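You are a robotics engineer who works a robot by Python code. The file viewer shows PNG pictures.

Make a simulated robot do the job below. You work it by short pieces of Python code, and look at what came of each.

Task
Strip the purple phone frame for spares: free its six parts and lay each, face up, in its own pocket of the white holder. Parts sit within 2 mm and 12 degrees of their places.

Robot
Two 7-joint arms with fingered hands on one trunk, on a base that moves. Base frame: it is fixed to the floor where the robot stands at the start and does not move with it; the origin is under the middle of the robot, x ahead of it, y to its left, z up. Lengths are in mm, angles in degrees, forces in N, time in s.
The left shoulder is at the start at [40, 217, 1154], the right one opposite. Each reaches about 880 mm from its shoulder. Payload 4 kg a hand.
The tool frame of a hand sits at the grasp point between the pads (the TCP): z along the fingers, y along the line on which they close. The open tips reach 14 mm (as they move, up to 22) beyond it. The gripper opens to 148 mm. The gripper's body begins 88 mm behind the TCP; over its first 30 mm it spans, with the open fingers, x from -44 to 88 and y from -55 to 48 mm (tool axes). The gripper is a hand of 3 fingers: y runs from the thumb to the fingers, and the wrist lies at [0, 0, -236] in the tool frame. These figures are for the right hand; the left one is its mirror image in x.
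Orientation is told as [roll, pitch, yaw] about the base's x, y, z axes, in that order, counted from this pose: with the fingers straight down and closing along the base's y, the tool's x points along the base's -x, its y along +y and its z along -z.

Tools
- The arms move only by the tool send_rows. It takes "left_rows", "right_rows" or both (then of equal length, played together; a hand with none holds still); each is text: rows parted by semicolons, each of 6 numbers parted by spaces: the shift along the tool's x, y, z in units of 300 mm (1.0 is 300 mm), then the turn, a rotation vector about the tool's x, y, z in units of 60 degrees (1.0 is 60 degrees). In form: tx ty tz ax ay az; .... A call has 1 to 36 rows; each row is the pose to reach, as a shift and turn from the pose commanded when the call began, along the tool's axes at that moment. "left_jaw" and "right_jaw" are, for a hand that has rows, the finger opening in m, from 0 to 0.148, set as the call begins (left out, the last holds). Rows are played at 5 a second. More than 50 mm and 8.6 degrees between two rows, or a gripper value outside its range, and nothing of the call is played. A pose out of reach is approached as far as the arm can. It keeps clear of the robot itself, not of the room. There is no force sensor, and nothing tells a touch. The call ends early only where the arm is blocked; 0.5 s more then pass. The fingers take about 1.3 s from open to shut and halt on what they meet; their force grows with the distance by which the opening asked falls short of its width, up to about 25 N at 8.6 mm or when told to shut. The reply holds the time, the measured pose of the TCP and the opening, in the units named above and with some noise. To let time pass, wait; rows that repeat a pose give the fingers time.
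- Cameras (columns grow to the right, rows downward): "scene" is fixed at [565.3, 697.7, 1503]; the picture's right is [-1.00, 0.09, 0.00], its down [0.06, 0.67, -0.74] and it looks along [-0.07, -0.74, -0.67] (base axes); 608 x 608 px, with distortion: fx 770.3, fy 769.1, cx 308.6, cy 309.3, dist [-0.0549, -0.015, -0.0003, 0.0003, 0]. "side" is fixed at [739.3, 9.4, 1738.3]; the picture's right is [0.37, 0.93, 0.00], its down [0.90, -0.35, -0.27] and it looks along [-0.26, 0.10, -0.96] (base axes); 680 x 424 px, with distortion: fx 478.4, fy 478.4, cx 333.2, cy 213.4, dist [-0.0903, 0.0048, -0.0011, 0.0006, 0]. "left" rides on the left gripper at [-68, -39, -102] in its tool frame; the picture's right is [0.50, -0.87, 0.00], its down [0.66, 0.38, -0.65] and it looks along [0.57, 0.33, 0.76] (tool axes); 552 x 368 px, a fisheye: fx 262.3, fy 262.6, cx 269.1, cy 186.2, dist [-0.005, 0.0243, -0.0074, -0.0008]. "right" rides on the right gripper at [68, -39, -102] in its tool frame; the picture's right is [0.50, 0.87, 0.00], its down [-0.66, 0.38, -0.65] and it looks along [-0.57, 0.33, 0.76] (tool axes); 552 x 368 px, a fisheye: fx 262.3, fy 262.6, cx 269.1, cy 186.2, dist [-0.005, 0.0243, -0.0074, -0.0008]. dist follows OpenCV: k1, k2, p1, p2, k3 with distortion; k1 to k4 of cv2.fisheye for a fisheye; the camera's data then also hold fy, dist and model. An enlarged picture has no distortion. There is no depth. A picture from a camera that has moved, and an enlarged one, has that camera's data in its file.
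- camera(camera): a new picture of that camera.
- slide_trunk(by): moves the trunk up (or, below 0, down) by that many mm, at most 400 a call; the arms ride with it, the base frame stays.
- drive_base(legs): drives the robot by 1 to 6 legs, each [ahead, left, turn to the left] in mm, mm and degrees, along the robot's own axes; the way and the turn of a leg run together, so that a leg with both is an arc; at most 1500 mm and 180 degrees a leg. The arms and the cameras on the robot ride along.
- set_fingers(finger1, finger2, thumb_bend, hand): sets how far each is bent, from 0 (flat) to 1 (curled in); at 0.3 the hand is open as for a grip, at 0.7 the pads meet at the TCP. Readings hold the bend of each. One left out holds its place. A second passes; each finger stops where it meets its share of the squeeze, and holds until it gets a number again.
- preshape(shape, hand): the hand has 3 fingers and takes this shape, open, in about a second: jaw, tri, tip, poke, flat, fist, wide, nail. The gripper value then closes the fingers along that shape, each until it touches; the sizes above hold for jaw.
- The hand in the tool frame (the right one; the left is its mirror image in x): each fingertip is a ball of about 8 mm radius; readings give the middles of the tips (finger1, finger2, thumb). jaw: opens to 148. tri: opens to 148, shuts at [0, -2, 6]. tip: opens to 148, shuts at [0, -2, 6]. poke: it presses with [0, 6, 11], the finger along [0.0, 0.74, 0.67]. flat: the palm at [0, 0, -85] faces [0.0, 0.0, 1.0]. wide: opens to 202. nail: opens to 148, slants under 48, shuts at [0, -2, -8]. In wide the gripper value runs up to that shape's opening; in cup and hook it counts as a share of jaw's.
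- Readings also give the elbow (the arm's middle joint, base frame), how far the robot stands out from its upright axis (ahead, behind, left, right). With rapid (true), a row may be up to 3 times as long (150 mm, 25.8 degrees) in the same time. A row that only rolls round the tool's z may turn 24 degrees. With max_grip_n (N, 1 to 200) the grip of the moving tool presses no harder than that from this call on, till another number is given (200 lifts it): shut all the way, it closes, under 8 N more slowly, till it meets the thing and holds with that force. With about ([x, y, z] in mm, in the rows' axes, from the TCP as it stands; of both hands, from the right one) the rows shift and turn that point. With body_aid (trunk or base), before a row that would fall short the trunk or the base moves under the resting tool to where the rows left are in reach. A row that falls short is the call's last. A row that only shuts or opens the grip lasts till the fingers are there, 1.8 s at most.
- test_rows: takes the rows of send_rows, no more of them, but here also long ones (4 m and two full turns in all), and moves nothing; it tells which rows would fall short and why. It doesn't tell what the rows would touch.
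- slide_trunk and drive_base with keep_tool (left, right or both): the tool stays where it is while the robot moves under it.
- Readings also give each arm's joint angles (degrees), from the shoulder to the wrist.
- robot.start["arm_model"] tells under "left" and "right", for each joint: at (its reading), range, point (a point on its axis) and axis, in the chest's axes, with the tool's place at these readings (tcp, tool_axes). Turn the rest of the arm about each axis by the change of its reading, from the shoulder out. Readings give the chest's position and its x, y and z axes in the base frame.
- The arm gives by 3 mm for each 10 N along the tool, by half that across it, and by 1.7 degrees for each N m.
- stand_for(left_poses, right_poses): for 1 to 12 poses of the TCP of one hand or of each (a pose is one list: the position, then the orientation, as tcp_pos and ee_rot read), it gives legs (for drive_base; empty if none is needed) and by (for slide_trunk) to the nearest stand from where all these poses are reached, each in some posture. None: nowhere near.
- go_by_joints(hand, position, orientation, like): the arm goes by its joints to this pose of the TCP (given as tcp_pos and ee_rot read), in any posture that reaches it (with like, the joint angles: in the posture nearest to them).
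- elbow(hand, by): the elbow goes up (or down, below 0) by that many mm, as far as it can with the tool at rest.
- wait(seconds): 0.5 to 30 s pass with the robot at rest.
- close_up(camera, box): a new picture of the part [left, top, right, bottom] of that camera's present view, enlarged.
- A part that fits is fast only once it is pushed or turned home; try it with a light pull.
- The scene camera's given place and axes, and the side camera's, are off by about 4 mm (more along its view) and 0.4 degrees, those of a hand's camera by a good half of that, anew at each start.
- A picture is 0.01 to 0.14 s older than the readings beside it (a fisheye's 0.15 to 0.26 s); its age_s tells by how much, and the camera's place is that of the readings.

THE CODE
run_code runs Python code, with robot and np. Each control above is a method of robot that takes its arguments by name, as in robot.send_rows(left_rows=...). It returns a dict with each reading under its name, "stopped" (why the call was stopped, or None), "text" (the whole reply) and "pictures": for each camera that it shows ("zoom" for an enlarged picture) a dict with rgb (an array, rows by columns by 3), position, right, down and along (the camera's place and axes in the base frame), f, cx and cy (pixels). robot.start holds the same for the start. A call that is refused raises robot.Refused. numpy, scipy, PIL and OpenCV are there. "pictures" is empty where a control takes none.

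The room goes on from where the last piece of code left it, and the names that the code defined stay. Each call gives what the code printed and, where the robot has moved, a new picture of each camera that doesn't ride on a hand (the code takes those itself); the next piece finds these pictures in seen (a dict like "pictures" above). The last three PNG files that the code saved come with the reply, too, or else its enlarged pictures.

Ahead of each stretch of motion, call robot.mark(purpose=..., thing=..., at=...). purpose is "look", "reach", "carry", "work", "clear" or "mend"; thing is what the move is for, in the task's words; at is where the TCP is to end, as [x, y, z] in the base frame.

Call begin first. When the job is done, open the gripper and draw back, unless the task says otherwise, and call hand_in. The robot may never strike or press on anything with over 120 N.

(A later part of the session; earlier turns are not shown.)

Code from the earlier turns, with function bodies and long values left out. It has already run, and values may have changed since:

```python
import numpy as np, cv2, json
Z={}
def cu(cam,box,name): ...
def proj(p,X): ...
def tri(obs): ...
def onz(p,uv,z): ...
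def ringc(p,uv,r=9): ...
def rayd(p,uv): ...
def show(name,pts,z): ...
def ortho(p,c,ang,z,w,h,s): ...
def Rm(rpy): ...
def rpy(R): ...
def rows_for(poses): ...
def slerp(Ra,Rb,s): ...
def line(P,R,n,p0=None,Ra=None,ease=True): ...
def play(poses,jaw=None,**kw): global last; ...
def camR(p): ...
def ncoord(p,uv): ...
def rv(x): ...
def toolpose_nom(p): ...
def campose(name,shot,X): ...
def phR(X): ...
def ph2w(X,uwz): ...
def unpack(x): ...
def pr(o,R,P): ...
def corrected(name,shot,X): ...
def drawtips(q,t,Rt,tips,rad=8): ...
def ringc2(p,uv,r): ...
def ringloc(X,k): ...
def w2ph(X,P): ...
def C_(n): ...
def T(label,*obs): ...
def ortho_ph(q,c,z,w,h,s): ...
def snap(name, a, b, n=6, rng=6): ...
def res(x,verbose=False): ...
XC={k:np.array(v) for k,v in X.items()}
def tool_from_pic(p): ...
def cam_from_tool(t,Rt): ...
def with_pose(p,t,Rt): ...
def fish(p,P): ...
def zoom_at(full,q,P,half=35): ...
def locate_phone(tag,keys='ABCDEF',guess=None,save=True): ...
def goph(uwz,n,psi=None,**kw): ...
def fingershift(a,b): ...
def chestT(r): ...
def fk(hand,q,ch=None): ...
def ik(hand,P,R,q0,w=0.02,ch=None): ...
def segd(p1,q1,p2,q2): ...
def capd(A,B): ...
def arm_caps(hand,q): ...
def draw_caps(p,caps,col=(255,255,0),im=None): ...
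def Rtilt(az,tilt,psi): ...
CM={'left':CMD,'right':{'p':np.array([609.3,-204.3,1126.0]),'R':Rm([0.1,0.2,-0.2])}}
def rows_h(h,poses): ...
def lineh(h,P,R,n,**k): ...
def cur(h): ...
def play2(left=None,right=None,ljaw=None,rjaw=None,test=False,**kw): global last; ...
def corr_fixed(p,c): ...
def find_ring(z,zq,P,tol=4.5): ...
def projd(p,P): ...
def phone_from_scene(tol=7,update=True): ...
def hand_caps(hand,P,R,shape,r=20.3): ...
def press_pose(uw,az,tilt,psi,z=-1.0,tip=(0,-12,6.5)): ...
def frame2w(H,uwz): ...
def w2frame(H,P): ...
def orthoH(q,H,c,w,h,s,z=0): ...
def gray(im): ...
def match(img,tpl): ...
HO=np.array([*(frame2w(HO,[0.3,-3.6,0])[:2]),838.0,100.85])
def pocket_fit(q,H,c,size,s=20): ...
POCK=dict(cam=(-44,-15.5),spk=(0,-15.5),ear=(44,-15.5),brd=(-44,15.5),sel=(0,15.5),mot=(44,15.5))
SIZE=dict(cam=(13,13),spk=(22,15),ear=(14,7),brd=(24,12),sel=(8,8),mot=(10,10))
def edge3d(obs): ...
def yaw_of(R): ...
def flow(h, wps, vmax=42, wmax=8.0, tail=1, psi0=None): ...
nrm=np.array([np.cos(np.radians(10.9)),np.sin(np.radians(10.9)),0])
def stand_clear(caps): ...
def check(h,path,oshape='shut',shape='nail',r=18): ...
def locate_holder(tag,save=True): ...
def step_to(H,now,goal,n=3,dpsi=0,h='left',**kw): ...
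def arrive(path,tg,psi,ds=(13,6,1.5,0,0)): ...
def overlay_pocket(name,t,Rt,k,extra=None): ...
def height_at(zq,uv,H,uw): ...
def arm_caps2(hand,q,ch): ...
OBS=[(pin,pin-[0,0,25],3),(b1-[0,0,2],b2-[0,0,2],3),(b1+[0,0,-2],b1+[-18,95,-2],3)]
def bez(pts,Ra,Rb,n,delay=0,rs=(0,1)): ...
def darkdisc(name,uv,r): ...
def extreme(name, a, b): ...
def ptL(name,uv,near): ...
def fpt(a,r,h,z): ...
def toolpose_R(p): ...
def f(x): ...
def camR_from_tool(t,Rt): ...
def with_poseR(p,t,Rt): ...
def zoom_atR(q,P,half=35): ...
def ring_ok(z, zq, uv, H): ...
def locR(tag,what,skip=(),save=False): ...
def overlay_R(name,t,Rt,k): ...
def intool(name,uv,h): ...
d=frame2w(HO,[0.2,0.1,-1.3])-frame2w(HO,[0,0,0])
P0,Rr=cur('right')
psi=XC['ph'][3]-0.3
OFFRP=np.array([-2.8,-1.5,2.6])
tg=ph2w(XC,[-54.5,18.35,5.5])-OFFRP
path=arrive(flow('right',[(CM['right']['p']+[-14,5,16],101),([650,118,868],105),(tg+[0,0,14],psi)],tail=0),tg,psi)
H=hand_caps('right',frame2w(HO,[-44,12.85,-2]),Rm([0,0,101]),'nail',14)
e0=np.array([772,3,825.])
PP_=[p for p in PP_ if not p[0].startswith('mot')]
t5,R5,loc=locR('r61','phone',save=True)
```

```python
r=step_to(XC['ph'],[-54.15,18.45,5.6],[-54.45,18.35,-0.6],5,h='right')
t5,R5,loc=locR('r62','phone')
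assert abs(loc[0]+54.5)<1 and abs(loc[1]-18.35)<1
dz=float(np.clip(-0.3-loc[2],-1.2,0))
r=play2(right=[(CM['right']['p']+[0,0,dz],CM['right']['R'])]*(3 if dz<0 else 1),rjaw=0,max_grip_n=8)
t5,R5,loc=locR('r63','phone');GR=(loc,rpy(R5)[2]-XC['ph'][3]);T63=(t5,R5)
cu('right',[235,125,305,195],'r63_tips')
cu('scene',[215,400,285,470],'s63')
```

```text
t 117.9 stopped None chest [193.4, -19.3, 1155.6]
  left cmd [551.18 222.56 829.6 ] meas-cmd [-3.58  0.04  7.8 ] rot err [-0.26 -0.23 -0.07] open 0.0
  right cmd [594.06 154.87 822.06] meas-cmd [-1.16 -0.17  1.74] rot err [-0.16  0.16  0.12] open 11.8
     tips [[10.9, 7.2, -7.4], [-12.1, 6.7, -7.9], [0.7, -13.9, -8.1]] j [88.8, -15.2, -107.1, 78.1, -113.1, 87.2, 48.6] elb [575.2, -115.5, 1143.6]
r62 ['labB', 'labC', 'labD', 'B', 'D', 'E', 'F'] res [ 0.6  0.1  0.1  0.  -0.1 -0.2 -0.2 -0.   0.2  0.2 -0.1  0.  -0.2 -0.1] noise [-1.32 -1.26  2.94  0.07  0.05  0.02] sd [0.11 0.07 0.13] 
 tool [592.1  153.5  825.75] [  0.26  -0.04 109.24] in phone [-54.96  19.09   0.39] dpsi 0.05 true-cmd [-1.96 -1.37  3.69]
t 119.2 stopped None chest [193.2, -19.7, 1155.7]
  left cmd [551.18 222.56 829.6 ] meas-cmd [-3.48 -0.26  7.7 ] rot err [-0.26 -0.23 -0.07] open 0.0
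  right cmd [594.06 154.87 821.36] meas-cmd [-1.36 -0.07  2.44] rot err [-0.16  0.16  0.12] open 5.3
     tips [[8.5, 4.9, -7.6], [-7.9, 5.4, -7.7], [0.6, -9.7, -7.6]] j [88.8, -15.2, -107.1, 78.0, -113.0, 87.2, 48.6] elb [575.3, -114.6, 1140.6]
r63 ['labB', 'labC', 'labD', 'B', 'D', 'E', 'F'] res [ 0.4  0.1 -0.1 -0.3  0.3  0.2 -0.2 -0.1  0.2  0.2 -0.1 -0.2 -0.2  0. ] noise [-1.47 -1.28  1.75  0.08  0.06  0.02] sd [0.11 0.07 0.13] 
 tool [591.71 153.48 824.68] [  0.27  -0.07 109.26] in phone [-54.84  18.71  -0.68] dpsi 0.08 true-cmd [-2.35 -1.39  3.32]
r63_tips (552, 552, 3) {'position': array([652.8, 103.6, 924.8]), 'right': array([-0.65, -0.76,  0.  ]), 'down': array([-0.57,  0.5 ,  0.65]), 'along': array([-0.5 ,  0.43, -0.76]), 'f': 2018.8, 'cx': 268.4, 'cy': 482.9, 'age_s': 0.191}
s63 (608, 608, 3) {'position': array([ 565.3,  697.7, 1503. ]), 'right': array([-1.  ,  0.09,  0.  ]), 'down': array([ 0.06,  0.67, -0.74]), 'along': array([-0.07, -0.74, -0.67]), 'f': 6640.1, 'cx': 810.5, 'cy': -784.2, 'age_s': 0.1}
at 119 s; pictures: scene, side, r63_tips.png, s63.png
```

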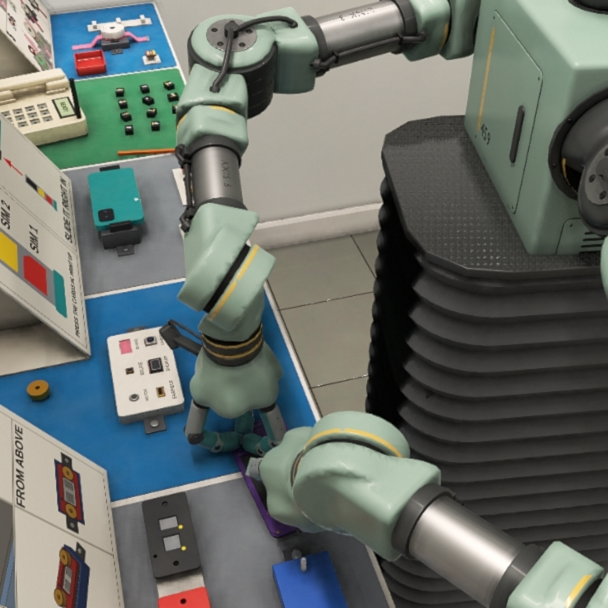

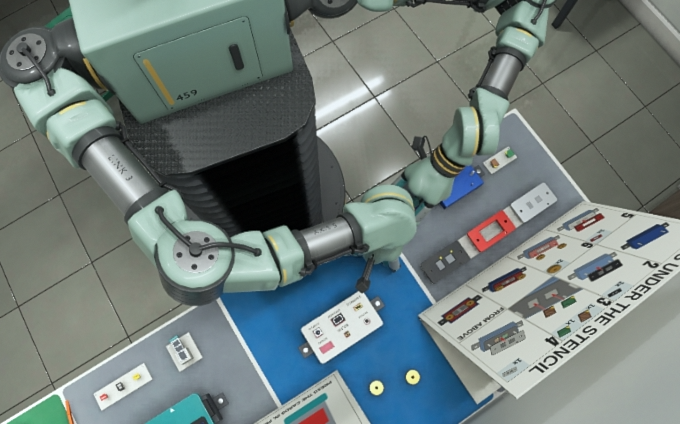

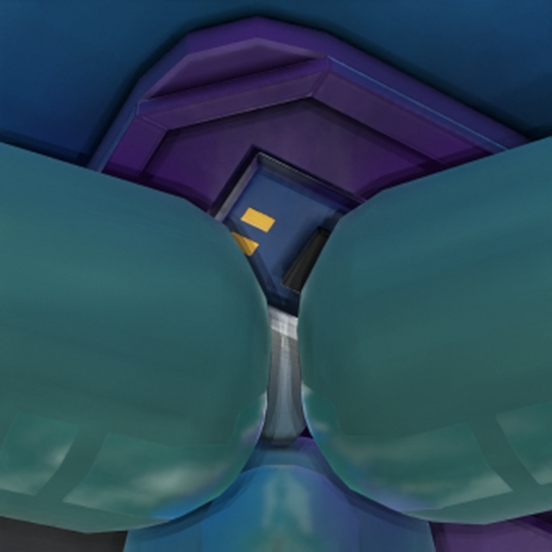

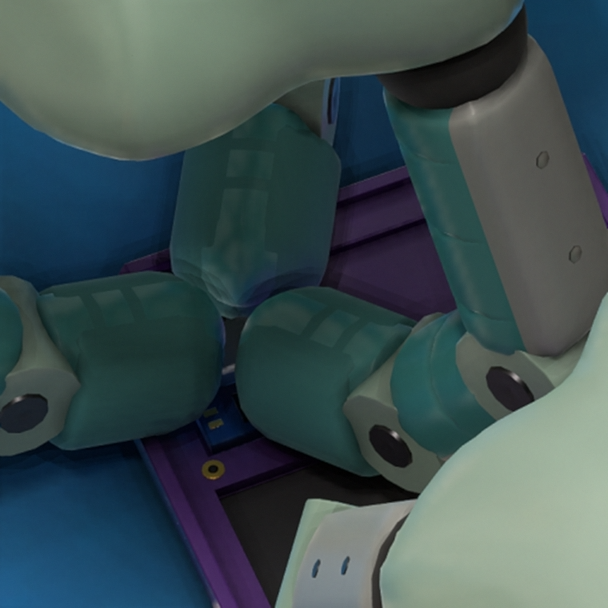

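```python
Pr,Rr=cur('right')
robot.mark(purpose='work',thing='board (pull it free)',at=[float(x) for x in Pr+[0,0,14]])
r=play2(right=[(Pr+[0,0,d],Rr) for d in (0,1.5,3,4.5,6,8,11,14,14)])
t5,R5,loc=locR('r64','phone',skip=('pads',))
cu('right',[235,125,305,195],'r64_tips')
cu('scene',[215,400,285,470],'s64')
```

```text
t 121.3 stopped None chest [193.5, -19.4, 1155.6]
  left cmd [551.18 222.56 829.6 ] meas-cmd [-3.48 -0.26  7.6 ] rot err [-0.26 -0.23 -0.07] open 0.0
  right cmd [594.06 154.87 835.36] meas-cmd [-1.26 -1.97  2.54] rot err [-0.06  0.19  0.12] open 4.6
     tips [[8.5, 4.9, -7.6], [-7.9, 5.4, -7.7], [0.6, -9.7, -7.6]] j [90.3, -14.8, -106.2, 79.1, -112.3, 88.1, 48.6] elb [577.8, -118.3, 1148.0]
r64 ['labB', 'labC', 'labD', 'B', 'D', 'E', 'F'] res [ 0.4 -0.2 -0.5 -0.4 -0.5 -0.3  0.1 -0.1 -0.3  0.2 -0.   0.1  0.6  0.3] noise [-0.33 -0.44  0.52  0.15  0.05  0.12] sd [0.11 0.07 0.14] 
 tool [591.4  152.78 837.29] [  0.18  -0.11 109.22] in phone [-55.4   18.18  11.93] dpsi 0.04 true-cmd [-2.66 -2.09  1.92]
r64_tips (552, 552, 3) {'position': array([651.1, 101.9, 938.7]), 'right': array([-0.66, -0.75,  0.  ]), 'down': array([-0.57,  0.5 ,  0.65]), 'along': array([-0.49,  0.43, -0.76]), 'f': 2018.8, 'cx': 268.4, 'cy': 482.9, 'age_s': 0.194}
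s64 (608, 608, 3) {'position': array([ 565.3,  697.7, 1503. ]), 'right': array([-1.  ,  0.09,  0.  ]), 'down': array([ 0.06,  0.67, -0.74]), 'along': array([-0.07, -0.74, -0.67]), 'f': 6640.1, 'cx': 810.5, 'cy': -784.2, 'age_s': 0.103}
at 121 s; pictures: scene, side, r64_tips.png, s64.png
```

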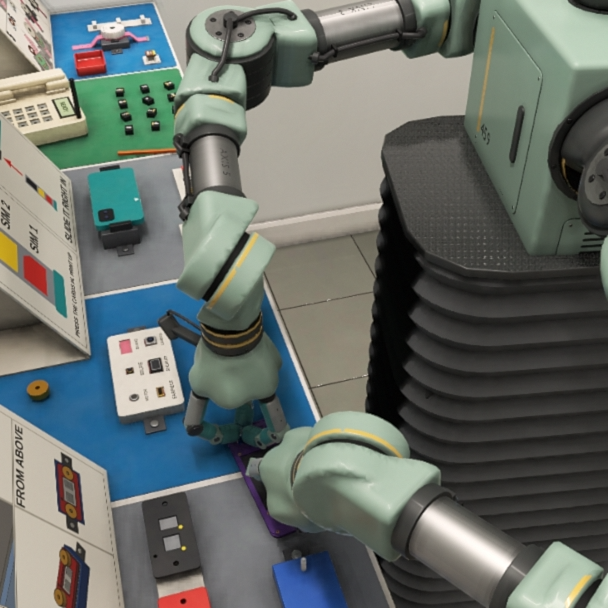

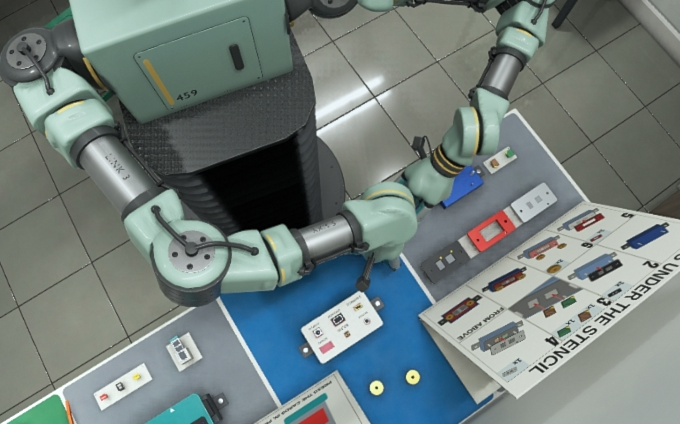

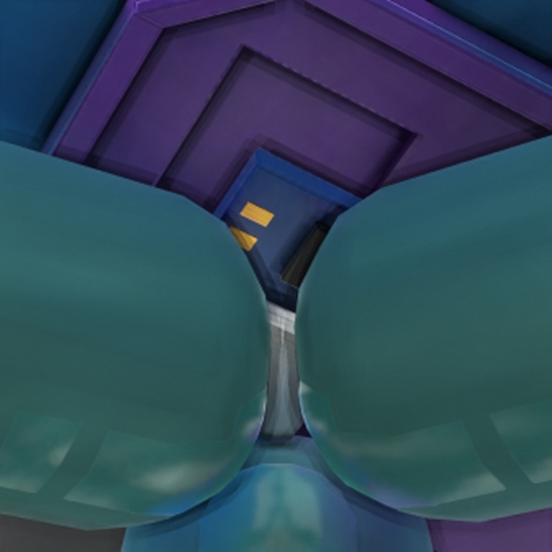

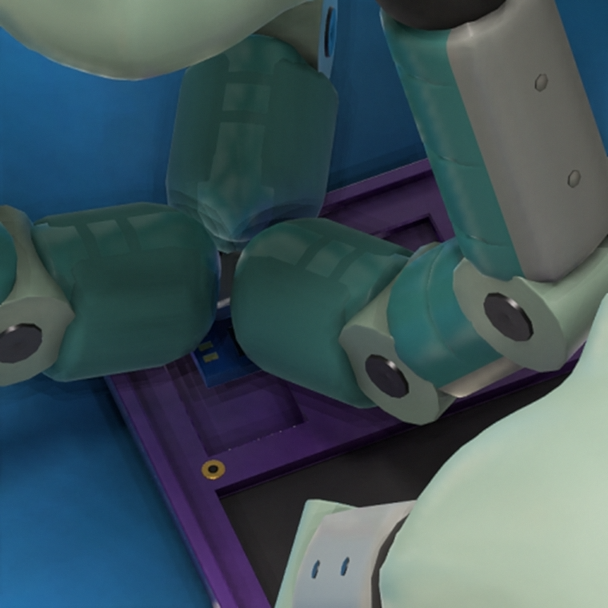

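```python
goal=np.array([-44.2,13.12]);psi=HO[3]+0.05-0.3
OFFRH=np.array([-2.6,-1.5,2.6])
tg=frame2w(HO,[*goal,5])-OFFRH
path=arrive(flow('right',[(CM['right']['p']+[10,-14,22],108),([670,72,872],104),(tg+[0,0,14],psi)],tail=0),tg,psi)
Pl,Rl=cur('left')
lp=bez([Pl,Pl+[0,3,55],[520,310,975]],Rl,Rl,9)
check('right',path,r=11)
print([(capd(hand_caps('left',P1,R1,'shut'),hand_caps('right',P2,R2,'nail',11))[0],capd(hand_caps('left',P1+[0,0,5],R1,'shut'),OBS)[0]) for (P1,R1),(P2,R2) in zip(lp,path)])
play2(lp,path,test=True)
robot.mark(purpose='carry',thing='board',at=[float(x) for x in frame2w(HO,[*goal,0])])
r=play2(lp,path)
t5,R5,loc=locR('r65','holder',save=True)
cu('right',[235,125,305,195],'r65_tips');overlay_R('r65_tips',t5,R5,'brd')
cu('scene',[85,305,175,395],'s65')
```

```text
12 rows; other hand [27, 46, 74, 107, 142, 172, 191, 200, 198, 198, 197, 197] 
 stands [99, 98, 95, 95, 75, 43, 22, 12, 9, 7, 6, 6] ik 0 q [  91.    3. -108.   70. -108.   87.   30.]
[(28.2, 16.6), (44.1, 21.0), (72.5, 25.2), (112.0, 30.8), (161.6, 44.3), (212.5, 56.8), (254.8, 72.9), (283.5, 88.7), (297.2, 98.1)]
every row is in reach
left fingertips at the last pose, as now bent (base frame): [[511.0, 299.0, 975.0], [526.0, 303.0, 976.0], [516.0, 312.0, 971.0]]
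right fingertips at the last pose, as now bent (base frame): [[726.0, -7.0, 850.0], [723.0, 10.0, 850.0], [739.0, 4.0, 850.0]]
t 123.9 stopped None chest [194.0, -18.7, 1151.5]
  left cmd [520. 310. 975.] meas-cmd [-3.3 -0.5  1.7] rot err [-0.11  0.01  0.04] open 0.4
     tips [[-8.0, 4.7, 6.6], [7.1, 4.9, 7.5], [0.1, -9.0, 5.6]] j [37.0, 100.9, -40.7, 128.4, -75.8, 66.1, 106.0] elb [218.3, 556.2, 1205.8]
  right cmd [731.24   2.1  840.4 ] meas-cmd [-1.04 -0.4   2.5 ] rot err [-0.14  0.18  0.3 ] open 4.6
     tips [[8.5, 4.9, -7.6], [-7.9, 5.4, -7.7], [0.6, -9.7, -7.6]] j [91.7, 4.0, -107.6, 72.7, -108.7, 87.8, 30.8] elb [597.7, -236.0, 1151.1]
r65 ['camR', 'spkL', 'motL', 'motR'] res [ 0.  -0.  -0.1 -0.3  0.6  0.6 -0.5 -0.3] noise [-1.22  0.01  2.03  0.07 -0.02  0.02] sd [0.18 0.08 0.21] 
 tool [729.6    1.22 844.38] [  0.11  -0.02 101.11] in holder [-43.77  14.17   6.38] dpsi 0.16 true-cmd [-1.65 -0.88  3.98]
r65_tips (552, 552, 3) {'position': array([782.4, -57.9, 944.3]), 'right': array([-0.76, -0.66,  0.  ]), 'down': array([-0.49,  0.57,  0.65]), 'along': array([-0.43,  0.49, -0.76]), 'f': 2018.8, 'cx': 268.4, 'cy': 482.9, 'age_s': 0.215}
s65 (608, 608, 3) {'position': array([ 565.3,  697.7, 1503. ]), 'right': array([-1.  ,  0.09,  0.  ]), 'down': array([ 0.06,  0.67, -0.74]), 'along': array([-0.07, -0.74, -0.67]), 'f': 5139.5, 'cx': 1500.7, 'cy': 30.2, 'age_s': 0.091}
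at 124 s; pictures: scene, side, r65.png, r65_tips.png, s65.png
```

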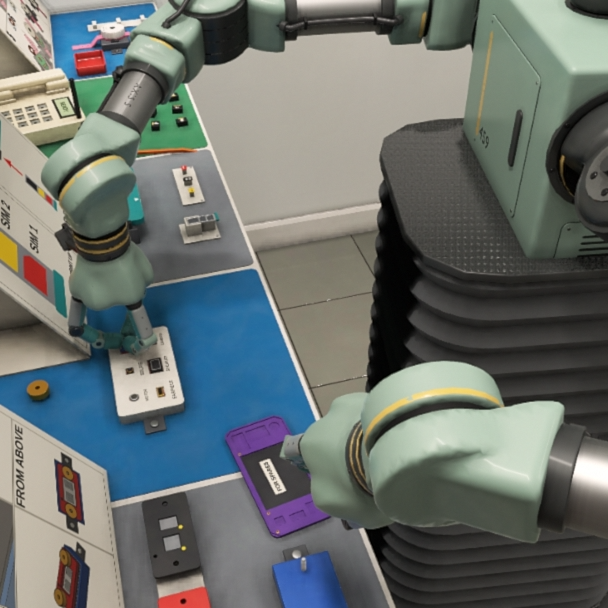

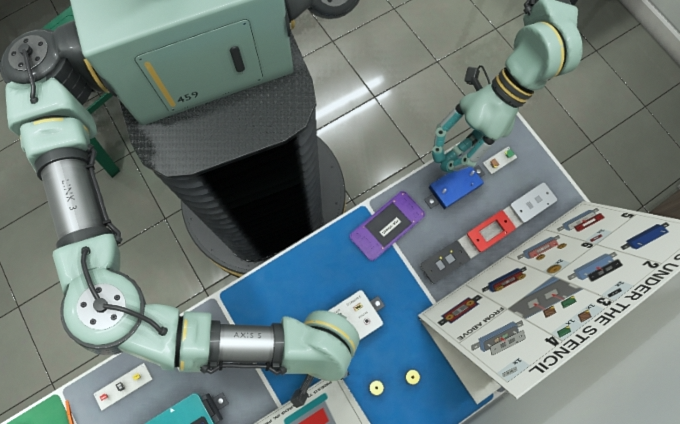

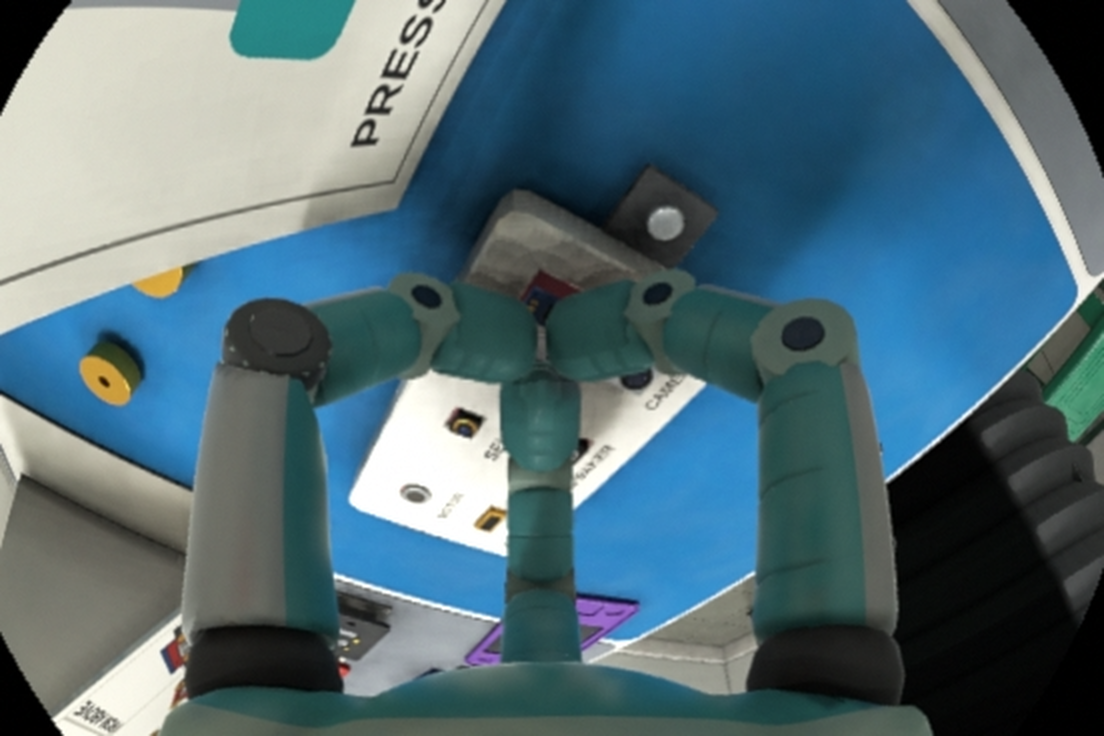

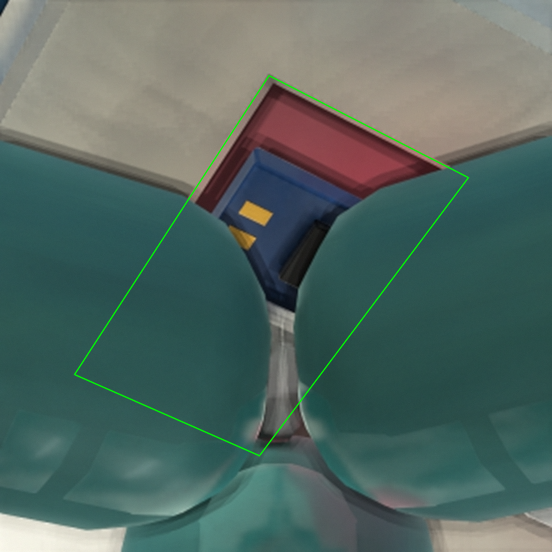

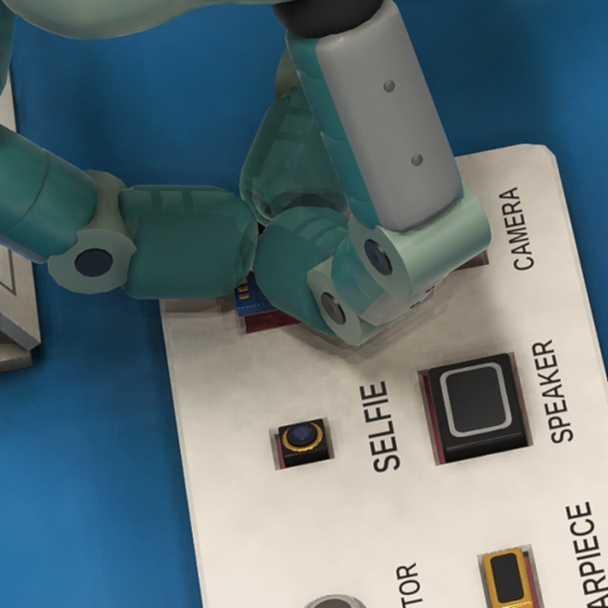

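```python
goal=np.array([-44.1,13.05])
r=step_to(HO,[-43.77,14.17,6.1],[*goal,1.5],4,h='right',dpsi=-0.1)
t5,R5,loc=locR('r66','holder')
cu('right',[235,125,305,195],'r66_tips');overlay_R('r66_tips',t5,R5,'brd')
```

```text
t 124.9 stopped None chest [193.8, -18.7, 1151.6]
  left cmd [520. 310. 975.] meas-cmd [-3.5 -0.8  1.6] rot err [-0.11  0.01 -0.06] open 0.4
  right cmd [730.21   1.56 835.8 ] meas-cmd [-1.51  0.54  3.9 ] rot err [-0.12  0.08  0.4 ] open 4.7
     tips [[8.5, 4.9, -7.6], [-7.9, 5.4, -7.7], [0.6, -9.7, -7.6]] j [91.3, 4.2, -107.7, 73.0, -109.0, 87.5, 31.2] elb [596.0, -235.4, 1153.7]
r66 ['camR', 'spkL', 'selR', 'motL', 'motR'] res [ 0.2  0.4 -0.3 -0.3 -0.3 -0.5 -0.4 -0.1  0.7  0.5] noise [-0.17 -0.57 -0.23  0.01  0.01  0.05] sd [0.14 0.08 0.16] 
 tool [728.55   0.03 838.27] [  0.13  -0.02 101.15] in holder [-44.74  12.92   0.27] dpsi 0.2 true-cmd [-1.66 -1.53  2.47]
r66_tips (552, 552, 3) {'position': array([780.3, -58.6, 940.4]), 'right': array([-0.76, -0.66,  0.  ]), 'down': array([-0.49,  0.57,  0.65]), 'along': array([-0.43,  0.49, -0.76]), 'f': 2018.8, 'cx': 268.4, 'cy': 482.9, 'age_s': 0.2}
at 125 s; pictures: scene, side, r66_tips.png
```

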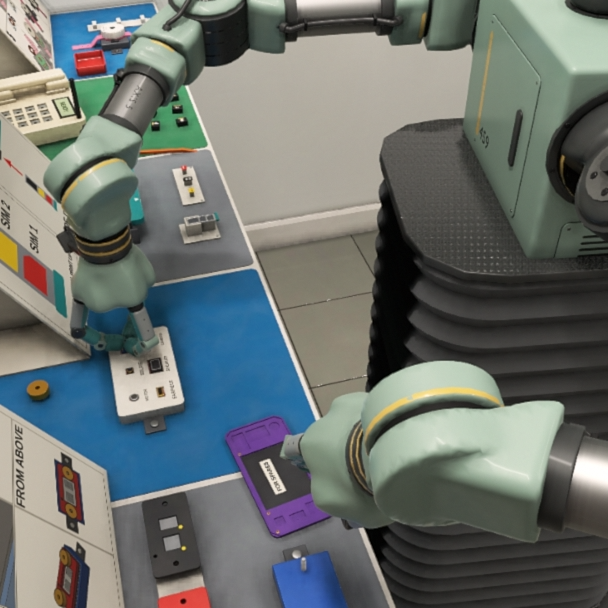

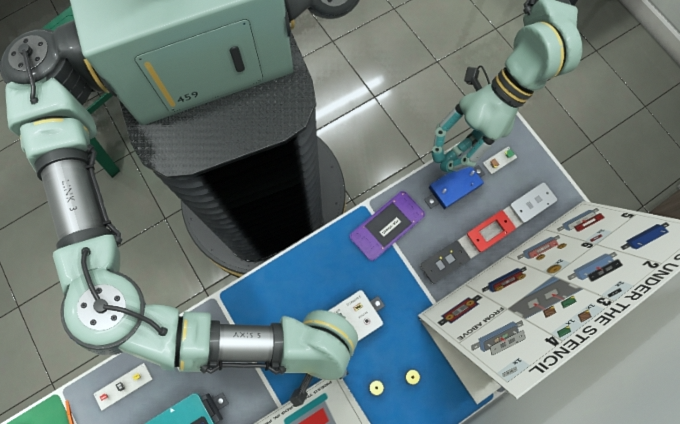

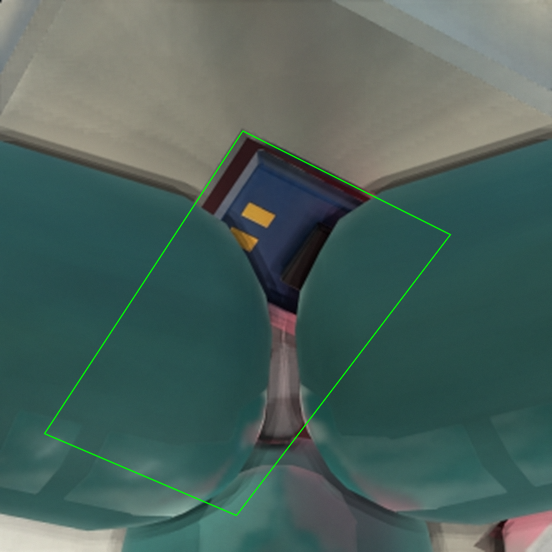

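```python
d=frame2w(HO,[0.4,0.1,-2.6])-frame2w(HO,[0,0,0])
r=play2(right=[(CM['right']['p']+d*0.6,CM['right']['R'])]+[(CM['right']['p']+d,CM['right']['R'])]*3)
t5,R5,loc=locR('r67','holder')
cu('right',[235,125,305,195],'r67_tips');overlay_R('r67_tips',t5,R5,'brd')
```

```text
t 125.8 stopped None chest [193.6, -18.7, 1151.6]
  left cmd [520. 310. 975.] meas-cmd [-3.7 -0.7  1.7] rot err [-0.11  0.01 -0.06] open 0.4
  right cmd [730.23   1.97 833.2 ] meas-cmd [-0.43 -0.77  3.4 ] rot err [-0.12  0.08  0.4 ] open 4.9
     tips [[8.5, 4.9, -7.6], [-7.9, 5.4, -7.7], [0.6, -9.7, -7.6]] j [91.2, 4.1, -107.7, 72.8, -109.1, 87.3, 31.2] elb [595.2, -239.1, 1149.5]
r67 ['camR', 'spkL', 'selR', 'motL', 'motR'] res [-0.  -0.2 -0.3 -0.1  0.4  0.  -0.3  0.   0.2  0.2] noise [-0.08 -0.04 -0.78  0.07 -0.03  0.03] sd [0.14 0.08 0.16] 
 tool [728.69   0.19 836.66] [  0.06  -0.04 101.14] in holder [-44.61  13.09  -1.34] dpsi 0.19 true-cmd [-1.54 -1.78  3.46]
r67_tips (552, 552, 3) {'position': array([780.3, -58.9, 939.4]), 'right': array([-0.76, -0.66,  0.  ]), 'down': array([-0.5 ,  0.57,  0.65]), 'along': array([-0.43,  0.49, -0.76]), 'f': 2018.8, 'cx': 268.4, 'cy': 482.9, 'age_s': 0.202}
at 126 s; pictures: scene, side, r67_tips.png
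```

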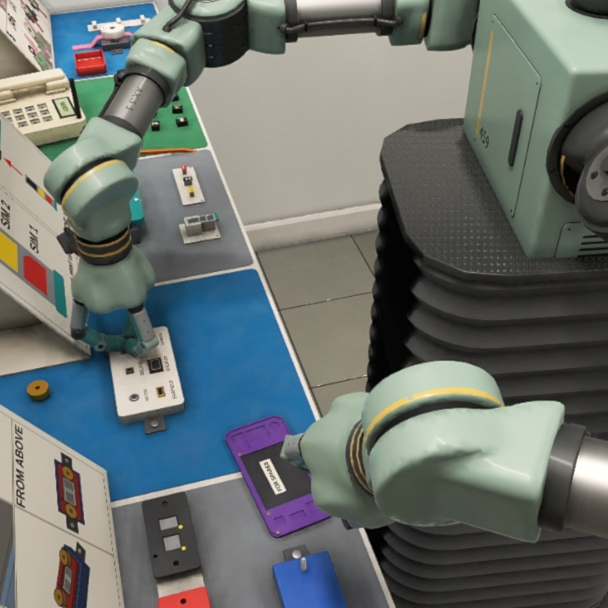

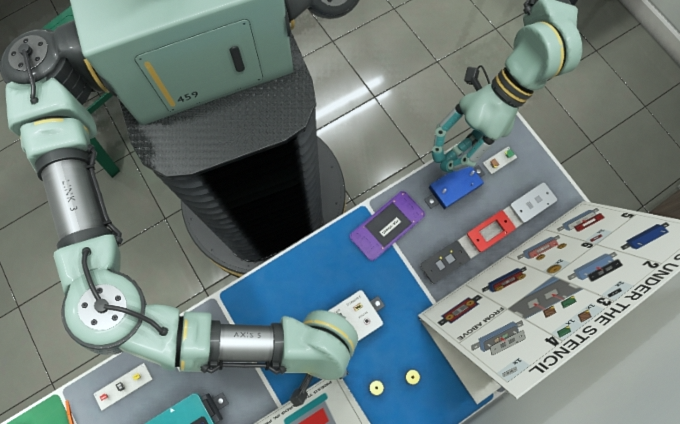

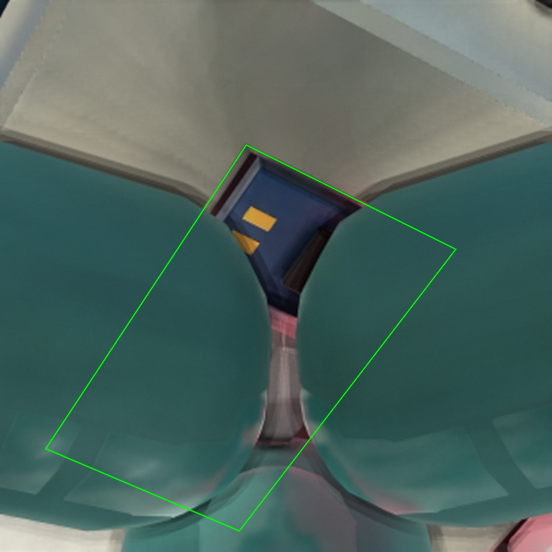

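```python
P0,Rr=cur('right')
print(P0,Rr)
robot.mark(purpose='clear',thing='board',at=[float(x) for x in (P0+np.array([0,0,11]))])
r=play2(right=[(P0,Rr),(P0+np.array([0,0,2]),Rr),(P0+np.array([0,0,11]),Rr)],rjaw=11.5)
print(r['text'] if isinstance(r,dict) else r)
cu('right',[235,125,305,195],'rel_board')
cu('side',[298,288,392,368],'rel_side')
```

```text
[730.23   1.97 833.2 ] [[ 0.18 -0.98  0.  ]
 [-0.98 -0.18  0.  ]
 [ 0.    0.   -1.  ]]
t 127.5 stopped None chest [193.7, -18.7, 1151.6]
  left cmd [520. 310. 975.] meas-cmd [-3.7 -0.7  1.7] rot err [-0.11  0.01 -0.06] open 0.4
  right cmd [730.23   1.97 844.2 ] meas-cmd [-2.33 -0.17  2.1 ] rot err [-0.12  0.08  0.4 ] open 11.8
     tips [[11.6, 6.6, -7.7], [-12.2, 6.8, -8.3], [-0.1, -14.5, -7.7]] j [92.2, 4.3, -107.5, 73.5, -108.7, 88.0, 31.2] elb [595.9, -236.7, 1157.5]
time_s: 127.5
left_tcp_pos: [516.3, 309.3, 976.7]
left_ee_rot: [36.0, 2.9, -166.1]
left_opening: 0.4
left_shape: fingers
left_bend: [0.69, 0.69, 0.7]
left_fingertips: [[-8.0, 4.7, 6.6], [7.1, 4.9, 7.5], [0.1, -9.0, 5.6]]
left_joint angles: [37.0, 100.9, -40.7, 128.4, -75.8, 66.0, 106.0]
left_elbow: [218.6, 554.6, 1208.0]
right_tcp_pos: [727.9, 1.8, 846.3]
right_ee_rot: [0.1, 0.1, 101.0]
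right_opening: 11.8
right_shape: nail
right_bend: [0.72, 0.72, 0.6]
right_fingertips: [[11.6, 6.6, -7.7], [-12.2, 6.8, -8.3], [-0.1, -14.5, -7.7]]
right_joint angles: [92.2, 4.3, -107.5, 73.5, -108.7, 88.0, 31.2]
right_elbow: [595.9, -236.7, 1157.5]
right joints allow a turn about the tool's z of: [160.0, -200.0]
trunk travel left (down, up): [-325.0, 181.0]
robot x, y, heading: [190.1, -21.0, -0.2]
stands out: [613.0, 276.0, 653.0, 285.0]
chest position: [193.7, -18.7, 1151.6]
chest axes: [[1.0, -0.0004, -0.0036], [0.0004, 1.0, -0.0021], [0.0036, 0.0021, 1.0]]
rel_board (552, 552, 3) {'position': array([780. , -57.8, 947.2]), 'right': array([-0.76, -0.66,  0.  ]), 'down': array([-0.5 ,  0.57,  0.65]), 'along': array([-0.43,  0.49, -0.76]), 'f': 2018.8, 'cx': 268.4, 'cy': 482.9, 'age_s': 0.204}
rel_side (423, 680, 3) {'position': array([ 739.3,    9.4, 1738.3]), 'right': array([0.37, 0.93, 0.  ]), 'down': array([ 0.9 , -0.35, -0.27]), 'along': array([-0.26,  0.1 , -0.96]), 'f': 2479.0, 'cx': 278.3, 'cy': -387.7, 'age_s': 0.115}
at 128 s; pictures: scene, side, rel_board.png, rel_side.png
```

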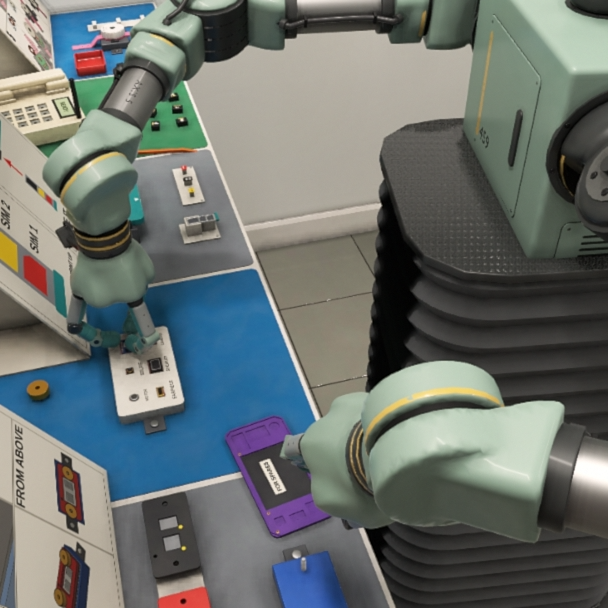

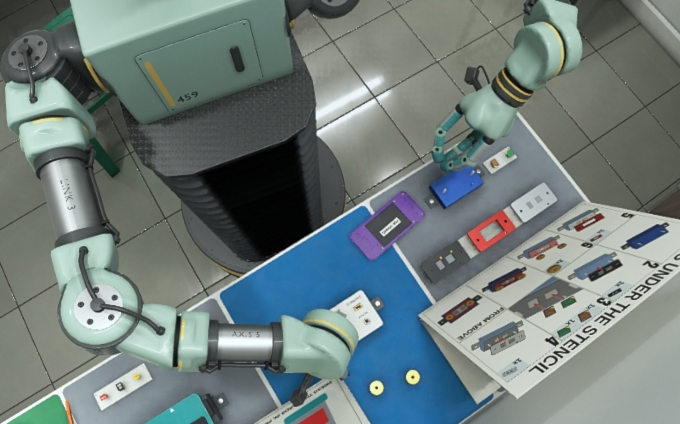

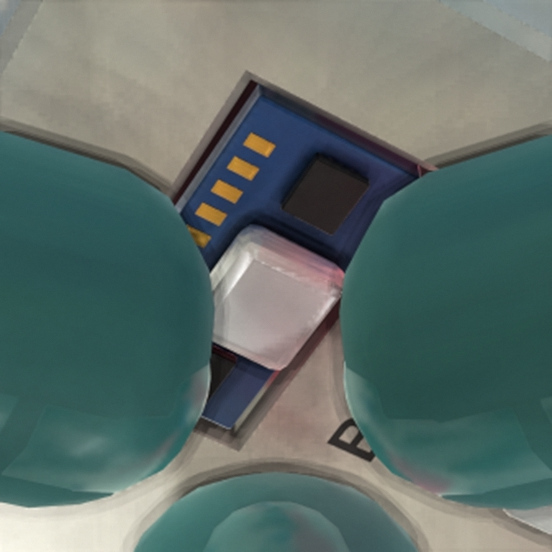

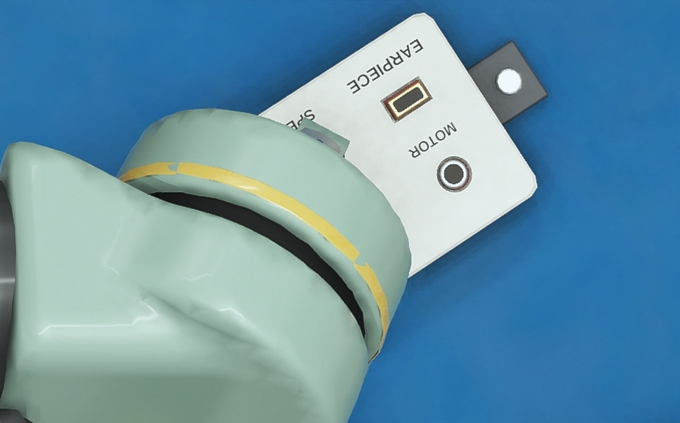

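```python
P0,Rr=cur('right')
path=bez([P0,P0+np.array([-5,0,50]),P0+np.array([-50,-20,95]),np.array([630,-40,950.])],Rr,Rr,6)
for p,R in path: print(np.round(p,1))
print(check('right',path))
```

```text
[727.5   1.4 859.3]
[717.4  -2.3 884.3]
[697.1 -10.8 911.8]
[670.1 -22.5 933.6]
[645.2 -33.4 945.7]
[630. -40. 950.]
6 rows; other hand [291, 284, 279, 279, 282, 285] 
 stands [15, 35, 67, 103, 132, 148] ik 0 q [ 104.   16. -102.  104. -107.   94.   46.]
None
at 128 s; pictures: none, as the robot has not moved
```

```python
P0,Rr=cur('right')
end=np.array([600,-55,965.])
robot.mark(purpose='clear',thing='board',at=[float(x) for x in end])
mid=np.array([690,-14,918.])
p1=bez([P0,P0+np.array([-3,0,40]),mid],Rr,Rr,4)
check('right',p1)
play2(right=p1)
p2=bez([mid,end],Rr,Rr,6)
check('right',p2,shape='open')
r=play2(right=p2,left=[cur('left')],rjaw=148,ljaw=148)
cu('side',[298,288,392,368],'fin_side')
cu('scene',[95,320,195,440],'fin_scene')
```

```text
4 rows; other hand [291, 285, 280, 279] 
 stands [14, 34, 59, 77] ik 0 q [ 100.   10. -105.   87. -107.   93.   36.]
t 128.8 stopped None chest [194.2, -20.6, 1152.1]
  left cmd [520. 310. 975.] meas-cmd [-3.7 -0.8  1.7] rot err [-0.11  0.01 -0.06] open 0.4
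  right cmd [690. -14. 918.] meas-cmd [ 1.5 -1.5  3.3] rot err [0.  0.  0.4] open 11.8
     tips [[11.6, 6.6, -7.7], [-12.2, 6.8, -8.3], [-0.1, -14.5, -7.7]] j [100.6, 10.0, -104.6, 88.3, -106.8, 92.8, 37.1] elb [589.7, -274.2, 1212.3]
6 rows; other hand [264, 264, 266, 269, 272, 275] 
 stands [44, 63, 87, 110, 129, 140] ik 0 q [ 106.   19. -101.  112. -107.   95.   51.]
t 130.5 stopped None chest [194.2, -20.7, 1152.1]
  left cmd [520. 310. 975.] meas-cmd [-3.5 -0.7  2.2] rot err [-0.11  0.01 -0.06] open 147.1
     tips [[-70.4, 40.7, 5.8], [70.3, 40.7, 6.3], [0.6, -81.4, 6.1]] j [37.0, 100.9, -40.6, 128.3, -75.7, 66.2, 105.9] elb [221.6, 558.8, 1205.9]
  right cmd [600. -55. 965.] meas-cmd [-1.5 -0.9  3.2] rot err [-0.1  -0.02  0.3 ] open 147.8
     tips [[71.3, 40.6, 6.2], [-71.2, 41.2, 6.0], [-0.7, -82.7, 5.9]] j [106.5, 19.4, -100.2, 113.3, -106.4, 95.6, 51.5] elb [571.1, -332.8, 1248.2]
fin_side (423, 680, 3) {'position': array([ 739.3,    9.4, 1738.3]), 'right': array([0.37, 0.93, 0.  ]), 'down': array([ 0.9 , -0.35, -0.27]), 'along': array([-0.26,  0.1 , -0.96]), 'f': 2479.0, 'cx': 278.3, 'cy': -387.7, 'age_s': 0.103}
fin_scene (608, 608, 3) {'position': array([ 565.3,  697.7, 1503. ]), 'right': array([-1.  ,  0.09,  0.  ]), 'down': array([ 0.06,  0.67, -0.74]), 'along': array([-0.07, -0.74, -0.67]), 'f': 3871.4, 'cx': 1130.0, 'cy': -54.2, 'age_s': 0.101}
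at 130 s; pictures: scene, side, fin_side.png, fin_scene.png
```

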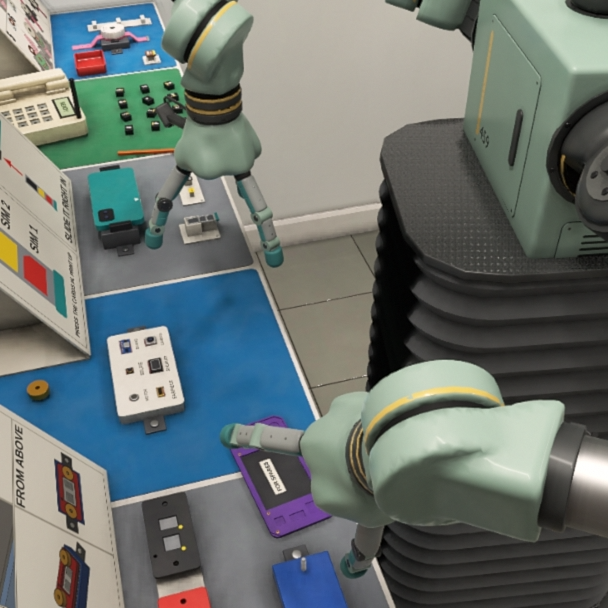

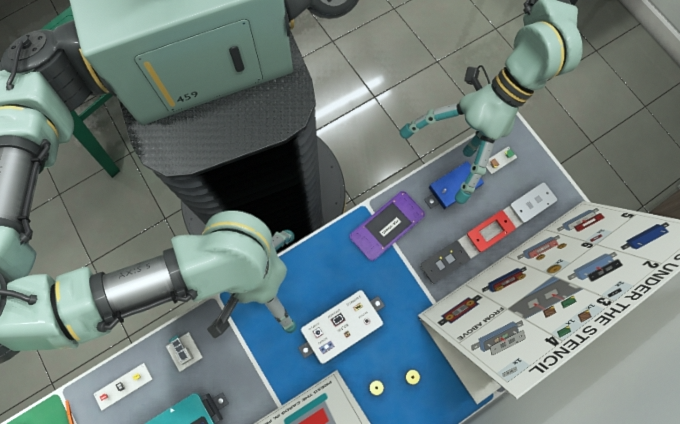

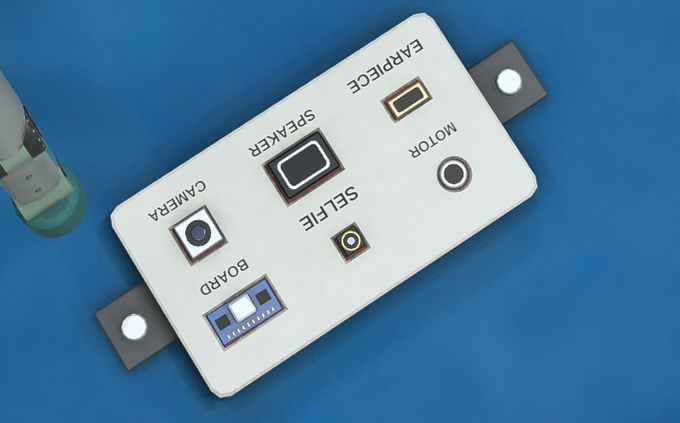

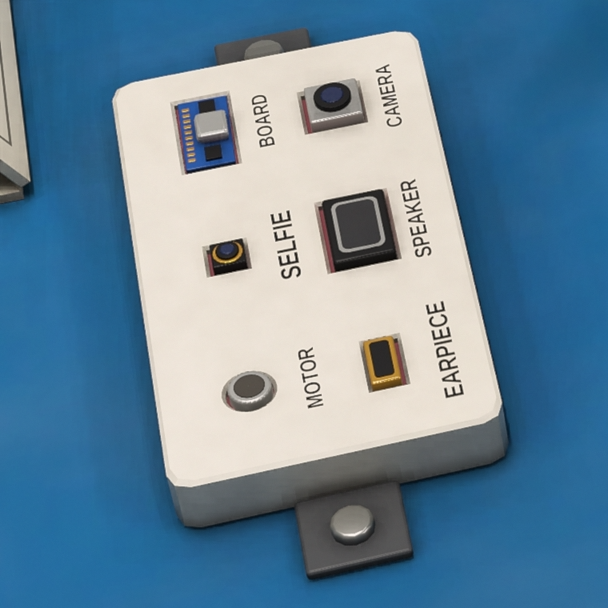

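```python
from PIL import Image
import cv2
def zz(cam,box):
    return robot.close_up(camera=cam,box=box)['pictures']['zoom']
print(POCK,SIZE)
a=zz('scene',[112,330,168,386])['rgb']; b=zz('scene',[118,356,174,412])['rgb']
Image.fromarray(np.hstack([a,b])).save('fin_a.png')
o=orthoH(corr_fixed(Z['fin_side'],'D'),HO,(0,0),140,84,7)
print(type(o))
try:
    (o if isinstance(o,Image.Image) else Image.fromarray(o)).save('fin_ortho.png')
except Exception as e: print(e)
Image.fromarray(zz('side',[335,185,440,265])['rgb']).save('fin_frame.png')
```

```text
{'cam': (-44, -15.5), 'spk': (0, -15.5), 'ear': (44, -15.5), 'brd': (-44, 15.5), 'sel': (0, 15.5), 'mot': (44, 15.5)} {'cam': (13, 13), 'spk': (22, 15), 'ear': (14, 7), 'brd': (24, 12), 'sel': (8, 8), 'mot': (10, 10)}
<class 'numpy.ndarray'>
at 130 s; pictures: fin_a.png, fin_ortho.png, fin_frame.png
```

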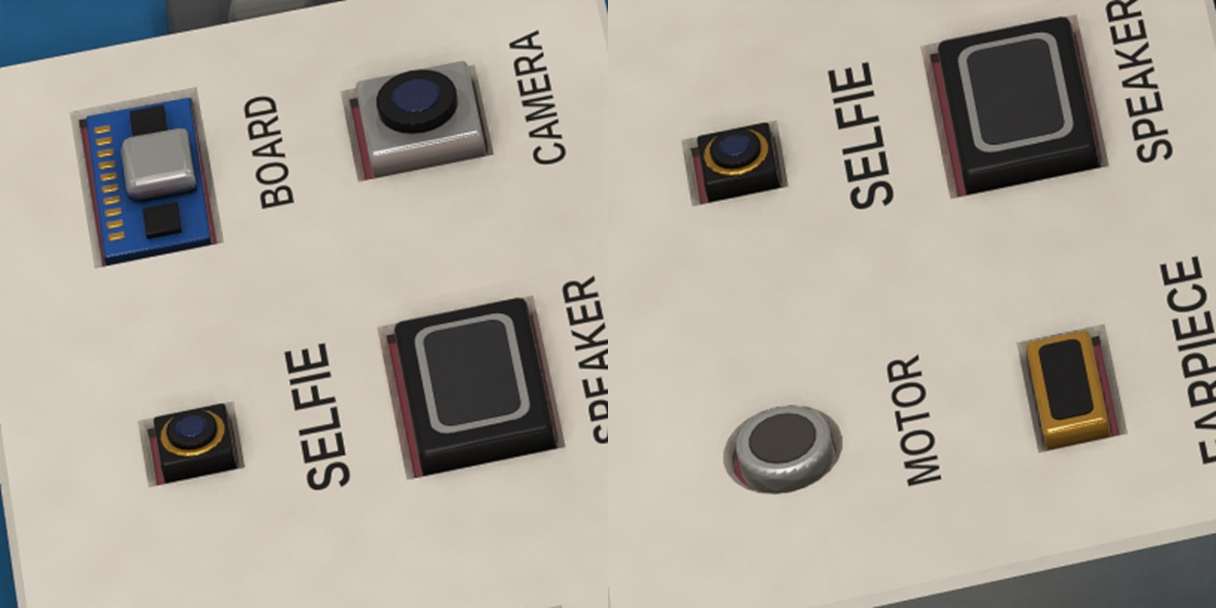

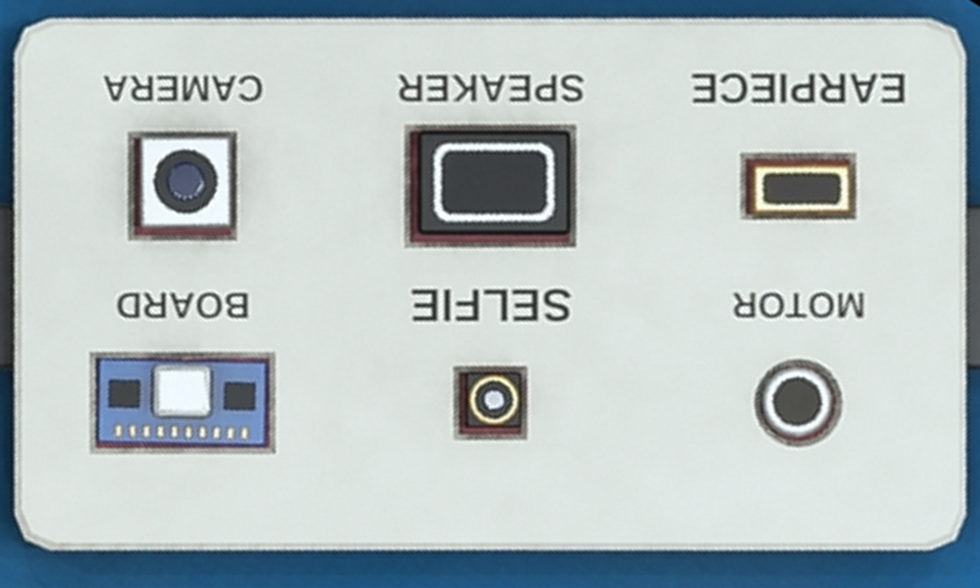

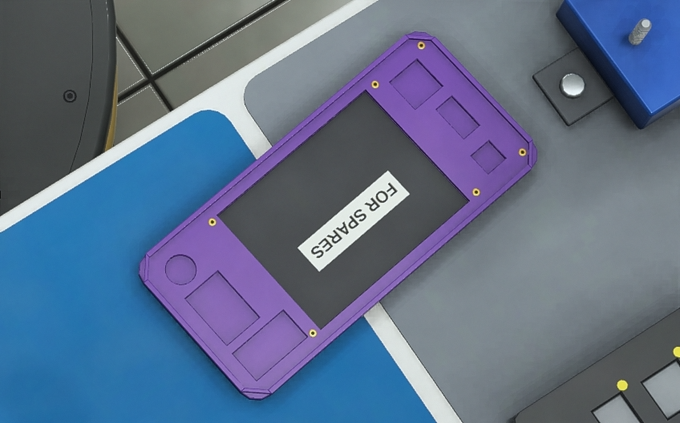

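Request:
hand_in()

```text
Handed in.
```

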